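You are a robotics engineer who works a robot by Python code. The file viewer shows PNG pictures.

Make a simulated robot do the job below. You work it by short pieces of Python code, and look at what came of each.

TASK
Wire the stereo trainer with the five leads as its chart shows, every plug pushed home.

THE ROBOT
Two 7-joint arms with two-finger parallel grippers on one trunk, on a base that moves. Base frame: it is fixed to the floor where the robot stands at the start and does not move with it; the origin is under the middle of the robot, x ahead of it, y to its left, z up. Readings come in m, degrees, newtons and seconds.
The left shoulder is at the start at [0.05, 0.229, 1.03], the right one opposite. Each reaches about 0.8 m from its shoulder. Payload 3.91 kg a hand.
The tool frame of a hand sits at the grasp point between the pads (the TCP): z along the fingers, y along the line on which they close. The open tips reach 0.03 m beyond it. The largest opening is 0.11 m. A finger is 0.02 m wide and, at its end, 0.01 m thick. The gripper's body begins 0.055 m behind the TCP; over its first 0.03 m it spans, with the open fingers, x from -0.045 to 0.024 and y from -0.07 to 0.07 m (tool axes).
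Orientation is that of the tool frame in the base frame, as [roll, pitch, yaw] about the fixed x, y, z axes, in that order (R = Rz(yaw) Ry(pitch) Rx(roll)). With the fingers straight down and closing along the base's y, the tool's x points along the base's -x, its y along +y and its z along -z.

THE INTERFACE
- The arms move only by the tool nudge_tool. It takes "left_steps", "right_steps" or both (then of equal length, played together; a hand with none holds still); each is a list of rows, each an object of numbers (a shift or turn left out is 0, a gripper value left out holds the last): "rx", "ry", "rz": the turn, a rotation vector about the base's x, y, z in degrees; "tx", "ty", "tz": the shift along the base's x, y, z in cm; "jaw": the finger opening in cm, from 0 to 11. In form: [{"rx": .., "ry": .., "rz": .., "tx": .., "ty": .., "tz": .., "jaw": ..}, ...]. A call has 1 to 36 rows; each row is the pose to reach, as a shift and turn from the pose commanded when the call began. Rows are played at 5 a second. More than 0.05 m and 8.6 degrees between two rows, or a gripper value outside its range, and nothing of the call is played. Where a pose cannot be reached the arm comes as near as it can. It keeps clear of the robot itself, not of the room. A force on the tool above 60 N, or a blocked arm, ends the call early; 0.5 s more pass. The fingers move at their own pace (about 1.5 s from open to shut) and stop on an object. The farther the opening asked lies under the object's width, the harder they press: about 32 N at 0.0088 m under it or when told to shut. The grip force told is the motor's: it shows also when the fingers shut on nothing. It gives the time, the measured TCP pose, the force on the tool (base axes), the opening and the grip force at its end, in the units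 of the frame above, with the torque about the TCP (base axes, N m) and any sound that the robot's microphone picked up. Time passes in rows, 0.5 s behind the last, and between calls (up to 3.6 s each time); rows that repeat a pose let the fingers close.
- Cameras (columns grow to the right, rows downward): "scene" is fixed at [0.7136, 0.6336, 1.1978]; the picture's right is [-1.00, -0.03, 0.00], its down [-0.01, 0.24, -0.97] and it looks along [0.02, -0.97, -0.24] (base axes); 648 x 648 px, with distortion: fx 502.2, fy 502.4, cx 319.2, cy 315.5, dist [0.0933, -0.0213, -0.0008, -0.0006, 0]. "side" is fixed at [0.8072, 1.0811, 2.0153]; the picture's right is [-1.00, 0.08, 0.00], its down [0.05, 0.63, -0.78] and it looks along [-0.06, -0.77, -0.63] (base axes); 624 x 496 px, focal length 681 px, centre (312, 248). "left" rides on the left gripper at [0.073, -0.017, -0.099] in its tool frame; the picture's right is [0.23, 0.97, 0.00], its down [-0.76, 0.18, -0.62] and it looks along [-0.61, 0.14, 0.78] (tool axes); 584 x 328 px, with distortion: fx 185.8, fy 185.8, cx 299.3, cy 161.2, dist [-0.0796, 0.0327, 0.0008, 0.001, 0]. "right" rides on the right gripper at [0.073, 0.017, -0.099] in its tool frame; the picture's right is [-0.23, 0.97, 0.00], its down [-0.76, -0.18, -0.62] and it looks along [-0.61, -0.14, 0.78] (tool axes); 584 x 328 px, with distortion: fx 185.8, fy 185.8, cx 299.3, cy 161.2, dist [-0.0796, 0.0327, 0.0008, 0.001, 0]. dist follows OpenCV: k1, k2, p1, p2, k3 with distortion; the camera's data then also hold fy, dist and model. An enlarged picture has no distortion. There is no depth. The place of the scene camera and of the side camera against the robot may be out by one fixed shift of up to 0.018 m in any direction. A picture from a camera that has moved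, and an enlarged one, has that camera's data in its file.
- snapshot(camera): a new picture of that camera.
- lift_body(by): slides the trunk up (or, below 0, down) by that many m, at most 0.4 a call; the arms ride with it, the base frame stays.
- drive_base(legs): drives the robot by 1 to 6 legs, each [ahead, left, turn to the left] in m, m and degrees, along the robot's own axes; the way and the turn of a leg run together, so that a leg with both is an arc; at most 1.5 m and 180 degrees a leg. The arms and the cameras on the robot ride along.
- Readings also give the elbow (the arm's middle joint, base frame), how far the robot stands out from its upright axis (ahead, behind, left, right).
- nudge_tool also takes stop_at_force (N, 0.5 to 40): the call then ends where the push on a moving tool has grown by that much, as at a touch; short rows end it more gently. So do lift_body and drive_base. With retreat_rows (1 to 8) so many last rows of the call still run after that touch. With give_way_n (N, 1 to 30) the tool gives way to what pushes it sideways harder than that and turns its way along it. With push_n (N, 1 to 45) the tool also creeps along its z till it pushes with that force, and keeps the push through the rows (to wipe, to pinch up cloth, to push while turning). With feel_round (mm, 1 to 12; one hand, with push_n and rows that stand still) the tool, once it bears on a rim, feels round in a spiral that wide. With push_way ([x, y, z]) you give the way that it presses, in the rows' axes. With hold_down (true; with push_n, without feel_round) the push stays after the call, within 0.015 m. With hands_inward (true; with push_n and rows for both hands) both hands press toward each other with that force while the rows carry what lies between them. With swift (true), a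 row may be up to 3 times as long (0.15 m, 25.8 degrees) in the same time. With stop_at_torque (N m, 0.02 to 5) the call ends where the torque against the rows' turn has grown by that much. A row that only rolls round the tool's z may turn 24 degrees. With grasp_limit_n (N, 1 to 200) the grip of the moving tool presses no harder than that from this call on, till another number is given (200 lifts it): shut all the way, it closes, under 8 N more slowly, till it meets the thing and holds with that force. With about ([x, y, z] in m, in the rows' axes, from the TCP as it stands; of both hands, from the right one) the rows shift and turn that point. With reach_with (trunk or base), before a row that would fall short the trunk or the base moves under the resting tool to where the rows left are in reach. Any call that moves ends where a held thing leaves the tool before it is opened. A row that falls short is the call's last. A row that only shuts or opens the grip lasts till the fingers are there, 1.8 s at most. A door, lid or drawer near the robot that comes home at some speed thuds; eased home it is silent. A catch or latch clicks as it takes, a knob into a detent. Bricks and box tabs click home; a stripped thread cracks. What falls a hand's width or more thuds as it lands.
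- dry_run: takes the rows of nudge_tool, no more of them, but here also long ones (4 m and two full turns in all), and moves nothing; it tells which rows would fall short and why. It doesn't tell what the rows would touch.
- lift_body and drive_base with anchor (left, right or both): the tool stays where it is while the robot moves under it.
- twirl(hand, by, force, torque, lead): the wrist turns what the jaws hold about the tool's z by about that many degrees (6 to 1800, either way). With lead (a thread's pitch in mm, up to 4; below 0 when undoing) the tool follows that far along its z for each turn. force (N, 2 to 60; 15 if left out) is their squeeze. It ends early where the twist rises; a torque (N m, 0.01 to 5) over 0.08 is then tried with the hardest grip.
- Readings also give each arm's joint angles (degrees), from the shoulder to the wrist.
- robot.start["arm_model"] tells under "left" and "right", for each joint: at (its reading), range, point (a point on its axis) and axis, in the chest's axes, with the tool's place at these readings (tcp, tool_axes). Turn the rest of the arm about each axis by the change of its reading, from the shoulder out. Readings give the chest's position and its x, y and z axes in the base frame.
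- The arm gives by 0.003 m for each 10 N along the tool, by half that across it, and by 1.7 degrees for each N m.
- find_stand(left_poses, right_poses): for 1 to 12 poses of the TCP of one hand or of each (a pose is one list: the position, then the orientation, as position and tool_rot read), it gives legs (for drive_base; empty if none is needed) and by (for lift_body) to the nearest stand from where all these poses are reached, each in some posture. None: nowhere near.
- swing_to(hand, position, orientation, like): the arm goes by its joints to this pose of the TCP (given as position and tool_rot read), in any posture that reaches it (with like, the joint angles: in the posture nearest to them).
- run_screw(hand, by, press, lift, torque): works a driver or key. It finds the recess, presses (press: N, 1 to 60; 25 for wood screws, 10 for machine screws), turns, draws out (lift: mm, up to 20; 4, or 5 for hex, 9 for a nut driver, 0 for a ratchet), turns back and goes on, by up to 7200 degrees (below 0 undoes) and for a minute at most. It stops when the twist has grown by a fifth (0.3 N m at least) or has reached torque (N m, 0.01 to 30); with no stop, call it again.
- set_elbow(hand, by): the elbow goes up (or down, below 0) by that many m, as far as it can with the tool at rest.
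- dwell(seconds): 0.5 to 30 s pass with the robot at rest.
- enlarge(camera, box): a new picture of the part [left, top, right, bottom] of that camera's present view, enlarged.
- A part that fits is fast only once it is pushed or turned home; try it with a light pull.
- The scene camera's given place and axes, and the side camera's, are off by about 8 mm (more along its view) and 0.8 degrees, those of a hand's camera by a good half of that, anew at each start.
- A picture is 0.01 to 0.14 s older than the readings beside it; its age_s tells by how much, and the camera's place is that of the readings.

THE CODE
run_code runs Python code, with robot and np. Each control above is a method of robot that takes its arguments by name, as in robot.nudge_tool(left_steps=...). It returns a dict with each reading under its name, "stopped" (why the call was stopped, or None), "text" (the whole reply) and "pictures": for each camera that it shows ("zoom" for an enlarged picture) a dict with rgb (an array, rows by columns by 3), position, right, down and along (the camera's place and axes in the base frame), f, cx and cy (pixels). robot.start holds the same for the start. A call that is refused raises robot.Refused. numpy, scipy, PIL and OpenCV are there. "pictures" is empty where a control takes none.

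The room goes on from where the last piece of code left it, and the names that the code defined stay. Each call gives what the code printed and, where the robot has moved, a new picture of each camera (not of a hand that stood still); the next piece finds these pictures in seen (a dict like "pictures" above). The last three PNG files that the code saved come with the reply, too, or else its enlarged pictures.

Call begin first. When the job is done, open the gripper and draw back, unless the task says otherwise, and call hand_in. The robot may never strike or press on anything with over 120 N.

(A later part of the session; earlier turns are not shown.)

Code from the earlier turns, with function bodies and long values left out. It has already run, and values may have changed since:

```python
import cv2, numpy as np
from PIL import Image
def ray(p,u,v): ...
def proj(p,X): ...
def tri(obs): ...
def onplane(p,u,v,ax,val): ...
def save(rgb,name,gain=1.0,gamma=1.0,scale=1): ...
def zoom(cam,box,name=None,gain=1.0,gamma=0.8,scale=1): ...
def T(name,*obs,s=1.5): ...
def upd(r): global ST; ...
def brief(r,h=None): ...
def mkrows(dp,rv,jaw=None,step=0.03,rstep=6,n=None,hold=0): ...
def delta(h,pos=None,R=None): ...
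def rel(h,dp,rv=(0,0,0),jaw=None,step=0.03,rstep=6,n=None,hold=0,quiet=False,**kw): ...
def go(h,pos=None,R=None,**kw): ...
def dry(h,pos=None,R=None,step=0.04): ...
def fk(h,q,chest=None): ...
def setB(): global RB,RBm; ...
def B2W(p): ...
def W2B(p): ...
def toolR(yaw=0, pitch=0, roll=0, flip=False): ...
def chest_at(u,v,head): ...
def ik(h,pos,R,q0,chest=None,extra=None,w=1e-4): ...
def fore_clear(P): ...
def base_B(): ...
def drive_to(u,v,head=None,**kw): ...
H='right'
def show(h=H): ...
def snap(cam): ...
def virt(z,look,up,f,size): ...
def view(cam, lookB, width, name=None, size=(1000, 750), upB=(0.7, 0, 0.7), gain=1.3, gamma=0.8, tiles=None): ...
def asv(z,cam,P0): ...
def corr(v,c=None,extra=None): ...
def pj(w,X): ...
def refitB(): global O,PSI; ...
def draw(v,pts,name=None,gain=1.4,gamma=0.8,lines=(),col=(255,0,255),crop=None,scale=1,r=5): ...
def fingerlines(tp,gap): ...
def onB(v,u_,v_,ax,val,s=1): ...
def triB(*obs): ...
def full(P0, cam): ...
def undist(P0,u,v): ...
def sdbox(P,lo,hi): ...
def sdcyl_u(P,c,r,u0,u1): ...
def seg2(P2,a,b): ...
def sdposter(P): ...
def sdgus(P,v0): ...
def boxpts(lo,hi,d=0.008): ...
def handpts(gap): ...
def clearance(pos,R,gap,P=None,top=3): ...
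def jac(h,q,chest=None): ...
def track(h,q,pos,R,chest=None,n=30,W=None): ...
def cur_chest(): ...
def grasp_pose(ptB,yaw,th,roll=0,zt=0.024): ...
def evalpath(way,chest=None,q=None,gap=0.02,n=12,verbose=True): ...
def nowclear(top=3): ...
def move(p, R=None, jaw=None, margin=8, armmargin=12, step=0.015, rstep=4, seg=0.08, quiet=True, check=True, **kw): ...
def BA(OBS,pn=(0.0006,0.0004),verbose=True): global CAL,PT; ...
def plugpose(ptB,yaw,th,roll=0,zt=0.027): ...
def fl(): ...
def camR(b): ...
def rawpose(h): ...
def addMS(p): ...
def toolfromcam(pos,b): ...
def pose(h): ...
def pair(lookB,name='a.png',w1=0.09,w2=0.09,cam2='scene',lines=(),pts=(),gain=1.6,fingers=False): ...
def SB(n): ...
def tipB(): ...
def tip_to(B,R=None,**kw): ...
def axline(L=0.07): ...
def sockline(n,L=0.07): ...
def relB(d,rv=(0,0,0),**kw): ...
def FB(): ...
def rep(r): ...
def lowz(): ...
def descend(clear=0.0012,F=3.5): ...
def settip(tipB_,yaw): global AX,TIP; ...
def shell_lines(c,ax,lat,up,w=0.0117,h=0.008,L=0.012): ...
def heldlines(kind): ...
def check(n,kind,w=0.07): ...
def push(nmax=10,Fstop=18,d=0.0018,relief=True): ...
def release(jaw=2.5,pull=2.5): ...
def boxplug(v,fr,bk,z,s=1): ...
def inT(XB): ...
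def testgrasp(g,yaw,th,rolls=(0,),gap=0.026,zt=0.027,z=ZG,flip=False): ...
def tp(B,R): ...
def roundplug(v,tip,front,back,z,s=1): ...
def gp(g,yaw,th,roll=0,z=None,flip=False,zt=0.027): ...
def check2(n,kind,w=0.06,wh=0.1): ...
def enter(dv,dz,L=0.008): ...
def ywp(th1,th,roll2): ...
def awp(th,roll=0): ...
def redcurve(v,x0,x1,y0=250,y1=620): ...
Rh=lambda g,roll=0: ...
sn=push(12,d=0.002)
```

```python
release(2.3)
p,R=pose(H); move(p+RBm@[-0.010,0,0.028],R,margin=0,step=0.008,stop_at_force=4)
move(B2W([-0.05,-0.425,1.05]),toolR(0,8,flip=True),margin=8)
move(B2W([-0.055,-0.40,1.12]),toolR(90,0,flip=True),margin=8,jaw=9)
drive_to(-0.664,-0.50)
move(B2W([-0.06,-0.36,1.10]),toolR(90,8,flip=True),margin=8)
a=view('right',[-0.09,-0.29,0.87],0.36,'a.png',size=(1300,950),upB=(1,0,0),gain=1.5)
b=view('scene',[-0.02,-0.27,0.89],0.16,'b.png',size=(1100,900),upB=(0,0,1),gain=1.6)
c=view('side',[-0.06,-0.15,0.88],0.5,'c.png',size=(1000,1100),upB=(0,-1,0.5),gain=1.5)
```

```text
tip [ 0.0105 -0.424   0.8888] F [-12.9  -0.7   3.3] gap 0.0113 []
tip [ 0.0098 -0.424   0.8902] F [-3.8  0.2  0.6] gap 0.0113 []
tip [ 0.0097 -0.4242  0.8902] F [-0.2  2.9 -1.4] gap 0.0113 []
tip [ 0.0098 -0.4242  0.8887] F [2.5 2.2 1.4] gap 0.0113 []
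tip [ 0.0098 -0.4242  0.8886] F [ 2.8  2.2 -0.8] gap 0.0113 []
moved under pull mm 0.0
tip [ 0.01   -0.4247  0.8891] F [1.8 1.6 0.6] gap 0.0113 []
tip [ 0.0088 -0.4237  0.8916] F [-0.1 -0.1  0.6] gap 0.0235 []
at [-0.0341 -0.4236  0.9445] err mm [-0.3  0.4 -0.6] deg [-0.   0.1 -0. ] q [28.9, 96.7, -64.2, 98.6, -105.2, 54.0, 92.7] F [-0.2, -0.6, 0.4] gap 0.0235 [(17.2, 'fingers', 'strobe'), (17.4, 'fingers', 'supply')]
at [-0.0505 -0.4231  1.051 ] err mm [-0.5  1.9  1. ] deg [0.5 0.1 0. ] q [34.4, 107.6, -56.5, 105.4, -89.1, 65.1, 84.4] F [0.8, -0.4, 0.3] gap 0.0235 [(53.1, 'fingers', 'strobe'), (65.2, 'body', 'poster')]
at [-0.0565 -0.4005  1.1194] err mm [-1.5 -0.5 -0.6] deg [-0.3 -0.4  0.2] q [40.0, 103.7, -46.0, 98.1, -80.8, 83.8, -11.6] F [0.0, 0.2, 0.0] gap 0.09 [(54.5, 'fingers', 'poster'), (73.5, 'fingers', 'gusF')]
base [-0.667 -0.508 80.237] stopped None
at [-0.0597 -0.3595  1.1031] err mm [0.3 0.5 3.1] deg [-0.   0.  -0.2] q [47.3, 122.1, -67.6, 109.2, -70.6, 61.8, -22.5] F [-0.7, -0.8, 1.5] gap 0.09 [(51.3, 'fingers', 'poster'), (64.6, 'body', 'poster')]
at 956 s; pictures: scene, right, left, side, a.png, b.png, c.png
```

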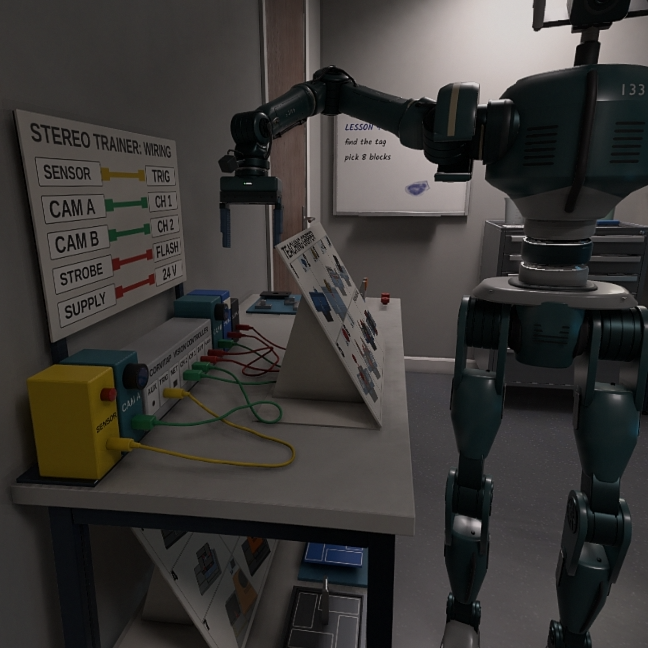

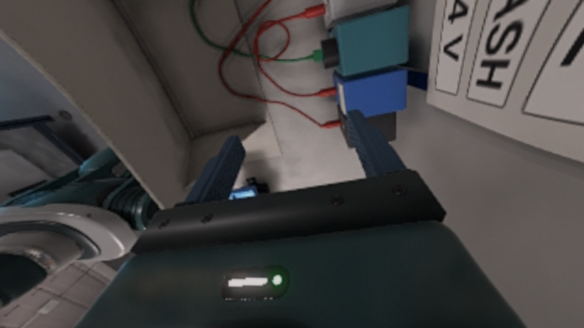

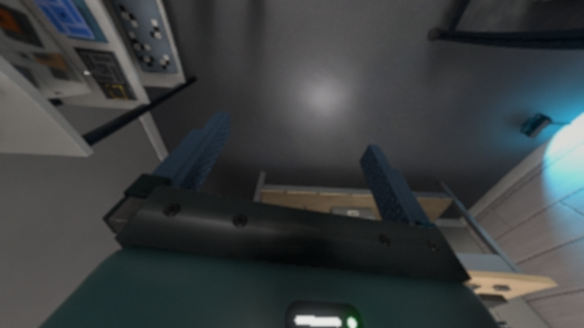

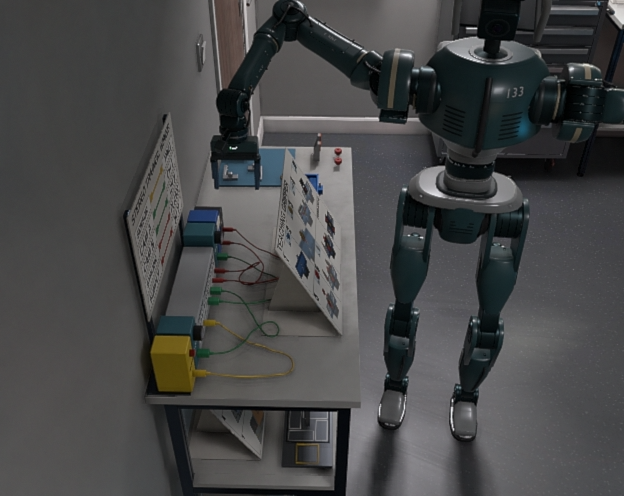

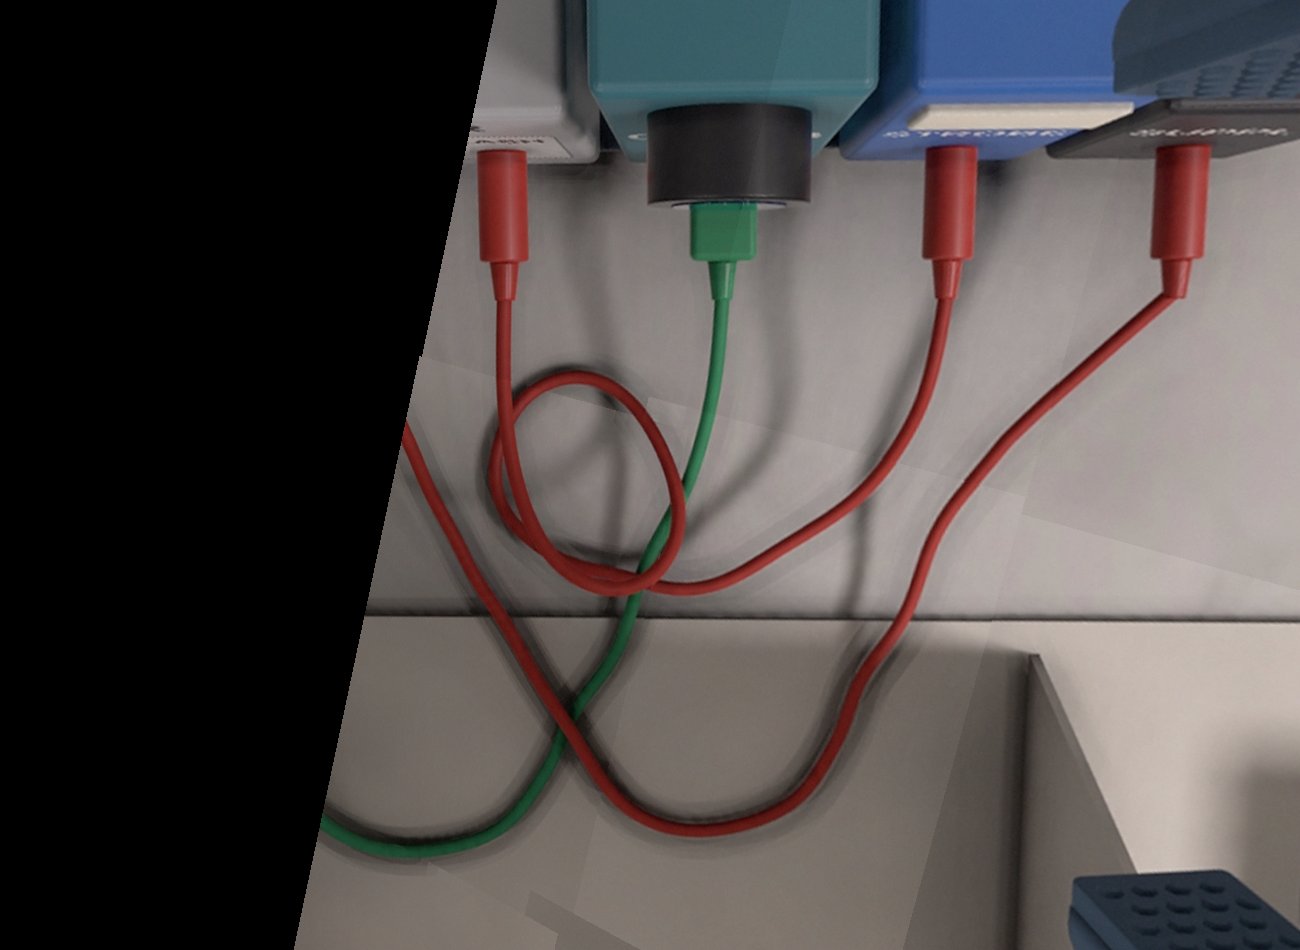

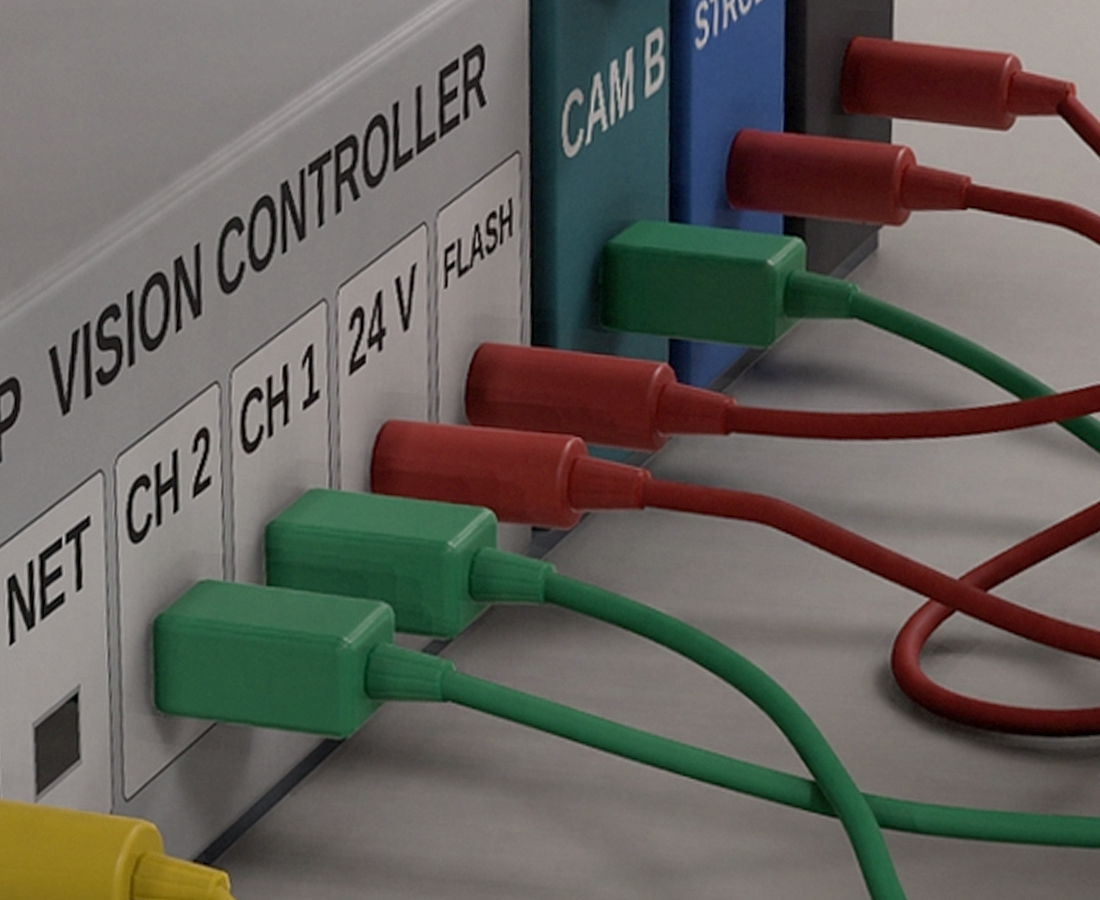

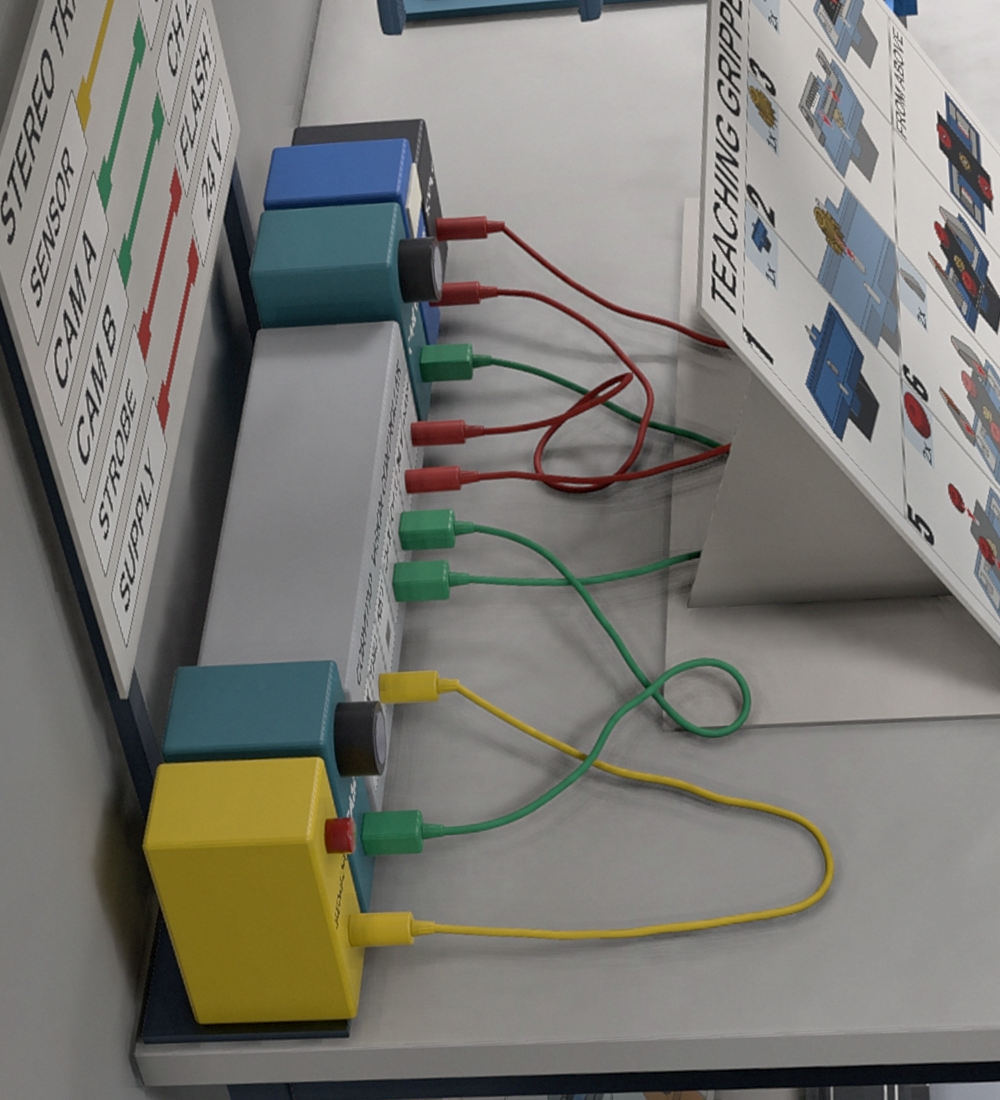

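```python
move(B2W([-0.07,-0.36,1.22]),toolR(90,0,flip=True),margin=8)
drive_to(-0.90,-0.50)
show(); print(nowclear(3))
upd(robot.dwell(seconds=2.0))
names=['SENSOR','CAMA','TRIG','CH2','CH1','V24','FLASH','CAMB','STROBE','SUPPLY']
tiles=[]
for n in names:
    v=view('side',SB(n)+[-0.016,0,0],0.05,size=(340,260),upB=(0,-1,0.5))
    im=draw(v,[PT[n]],gain=1.7); cv2.putText(im,n,(5,20),0,0.6,(255,255,0),2); t1=im
    v=view('scene',SB(n)+[-0.016,0,0],0.05,size=(340,260),upB=(0,0,1))
    tiles.append(np.vstack([t1,draw(v,[PT[n]],gain=1.9)]))
Image.fromarray(np.vstack([np.hstack(tiles[:5]),np.hstack(tiles[5:])])).save('a.png')
s0=robot.start['pictures']; n1=snap('side')['rgb']; n2=snap('scene')['rgb']
f=lambda x,b,k:cv2.resize(np.clip((x[b[1]:b[3],b[0]:b[2]]/255.*1.4)**0.8*255,0,255).astype(np.uint8),None,fx=k,fy=k,interpolation=cv2.INTER_CUBIC)
Image.fromarray(np.hstack([f(s0['side']['rgb'],(130,110,380,496),3),f(n1,(130,110,380,496),3)])).save('b.png')
view('scene',[0.083,-0.16,1.13],0.3,'c.png',size=(900,1000),upB=(0,0,1),gain=1.6);
```

```text
at [-0.0683 -0.3578  1.2214] err mm [1.7 2.2 1.4] deg [-0.1 -0.   0.3] q [41.9, 124.2, -43.6, 104.3, -65.1, 87.4, -19.9] F [-0.6, 0.3, -0.2] gap 0.09 [(85.4, 'fingers', 'poster'), (91.3, 'fingers', 'chart')]
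base [-0.903 -0.495 80.237] stopped None
tcpB [-0.304  -0.3502  1.2195] elbB [-0.423 -0.628  1.417] wristB [-0.304 -0.351  1.411] poster clear 0.314 chestB [-0.9   -0.496  1.286]
[(98.5, 'fingers', 'poster'), (119.4, 'fingers', 'gusF'), (168.2, 'body', 'poster')]
at 964 s; pictures: scene, right, left, side, a.png, b.png, c.png
```

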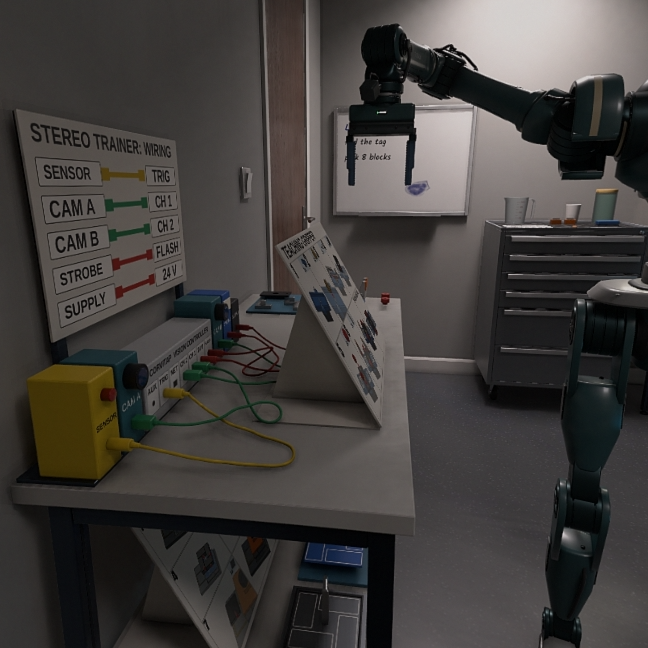

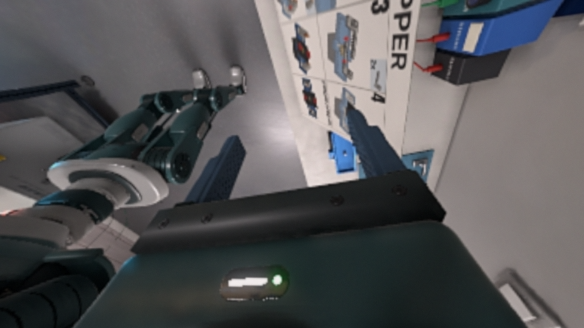

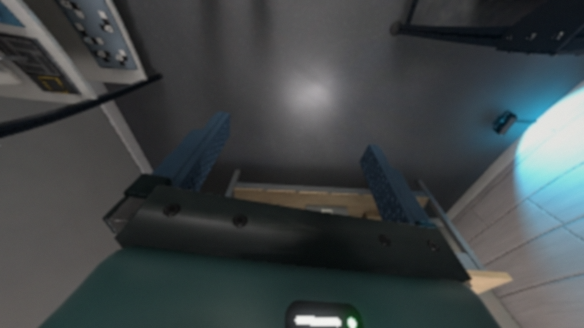

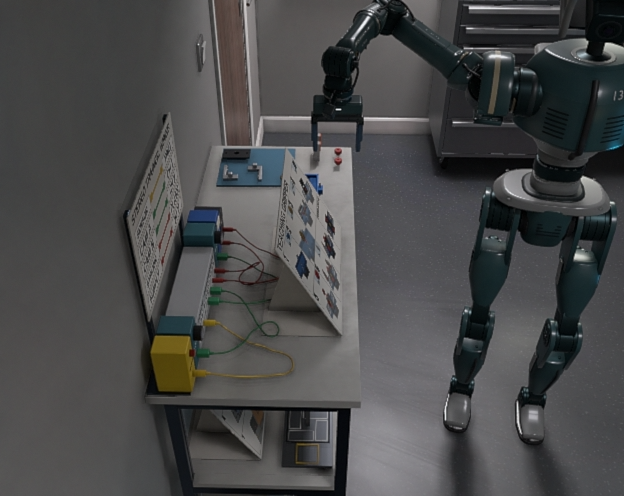

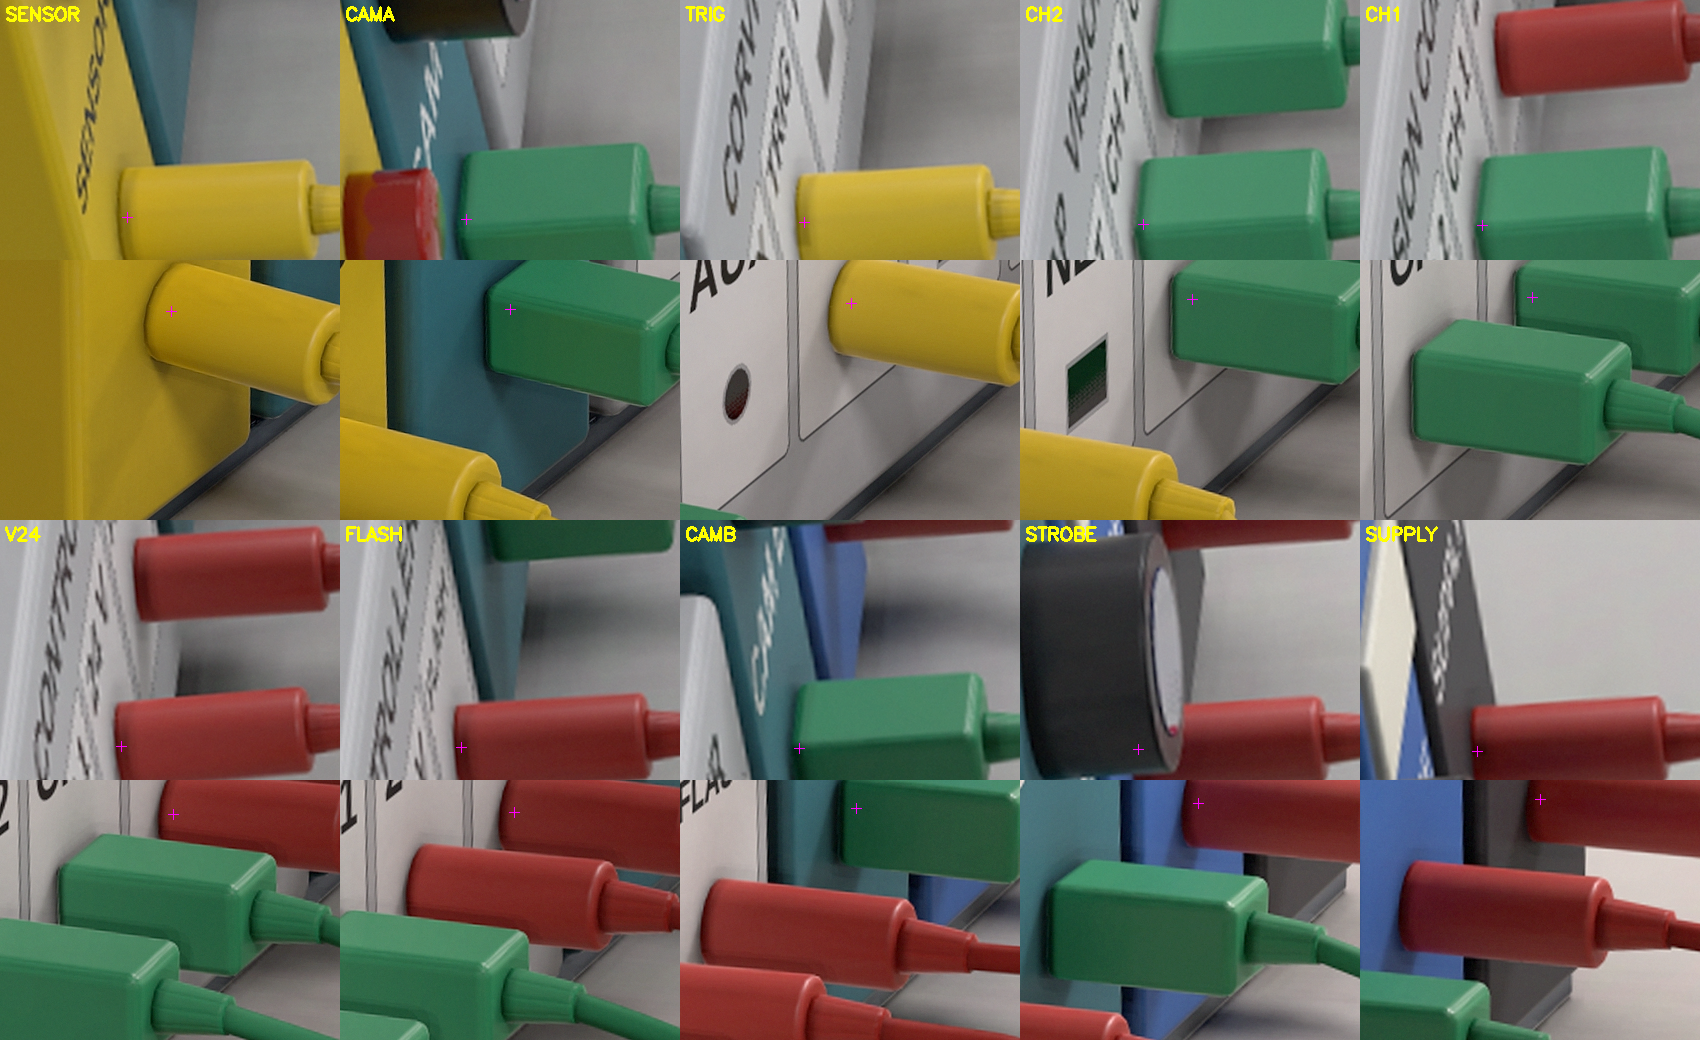

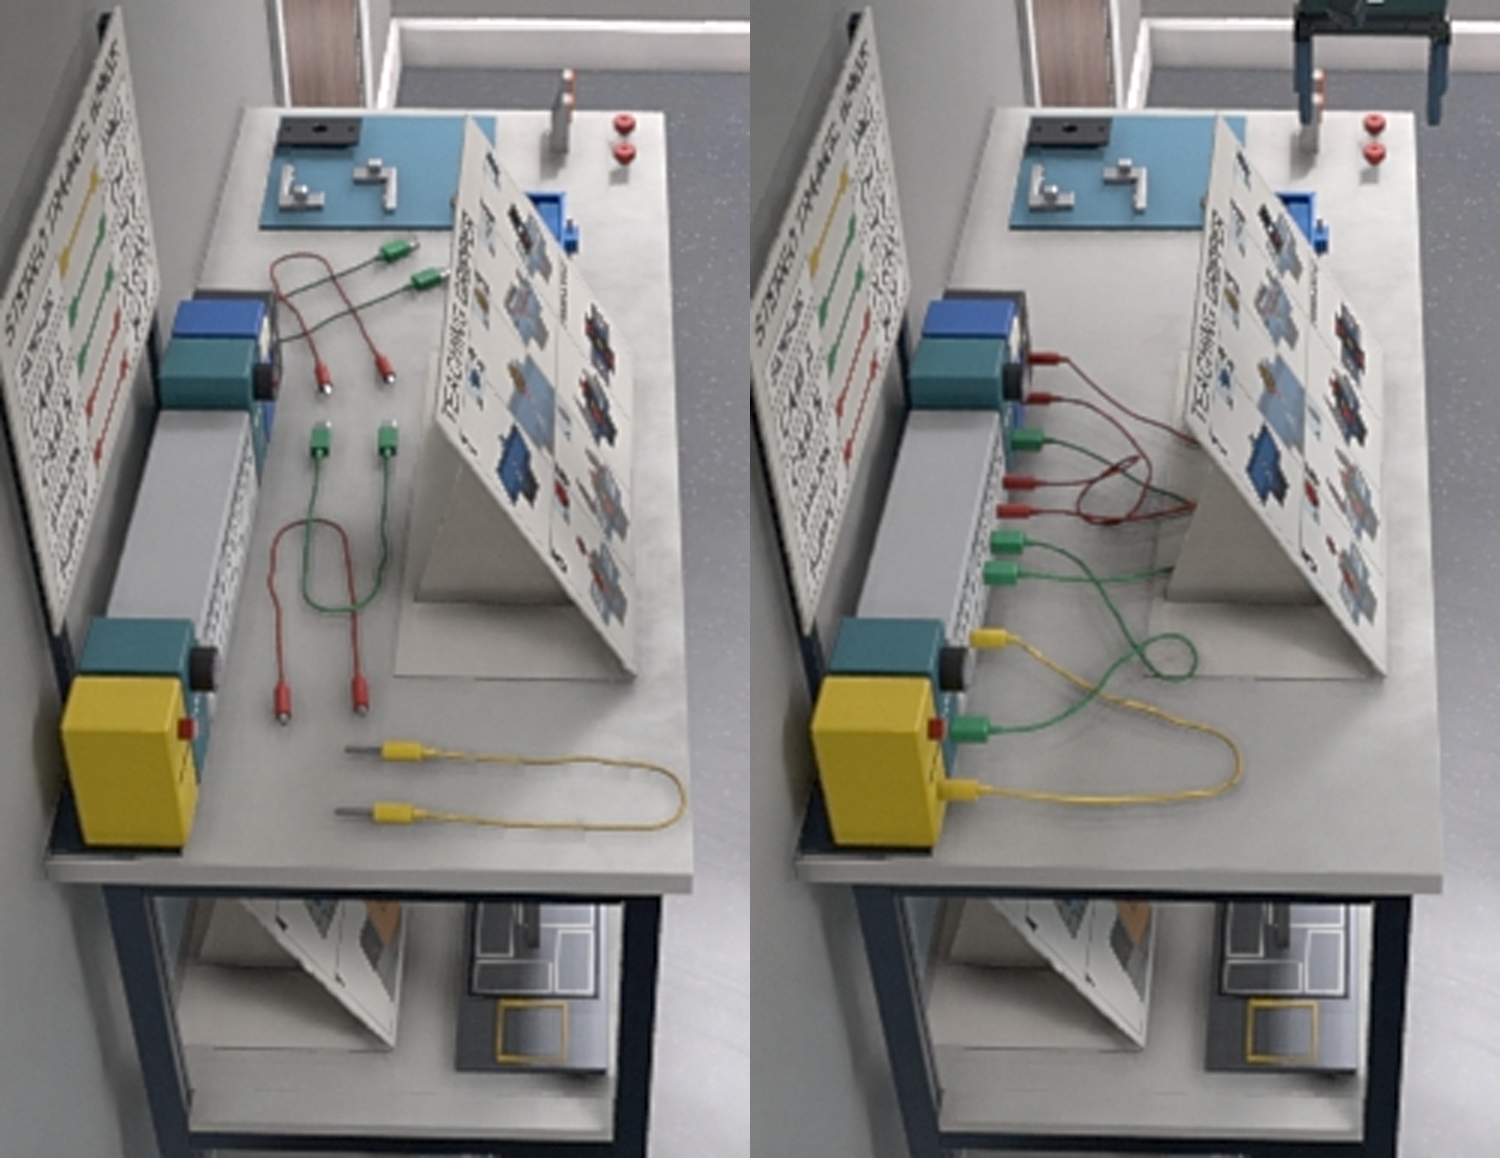

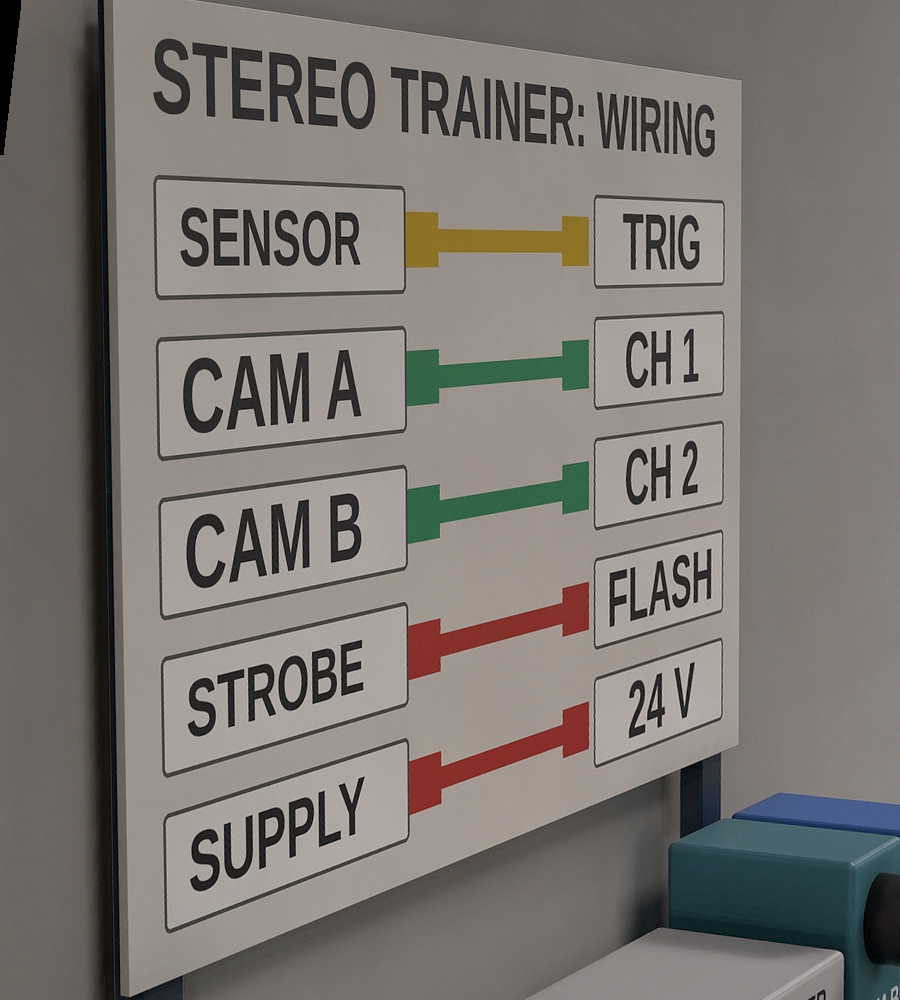

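Request:
hand_in()

```text
Handed in.
```

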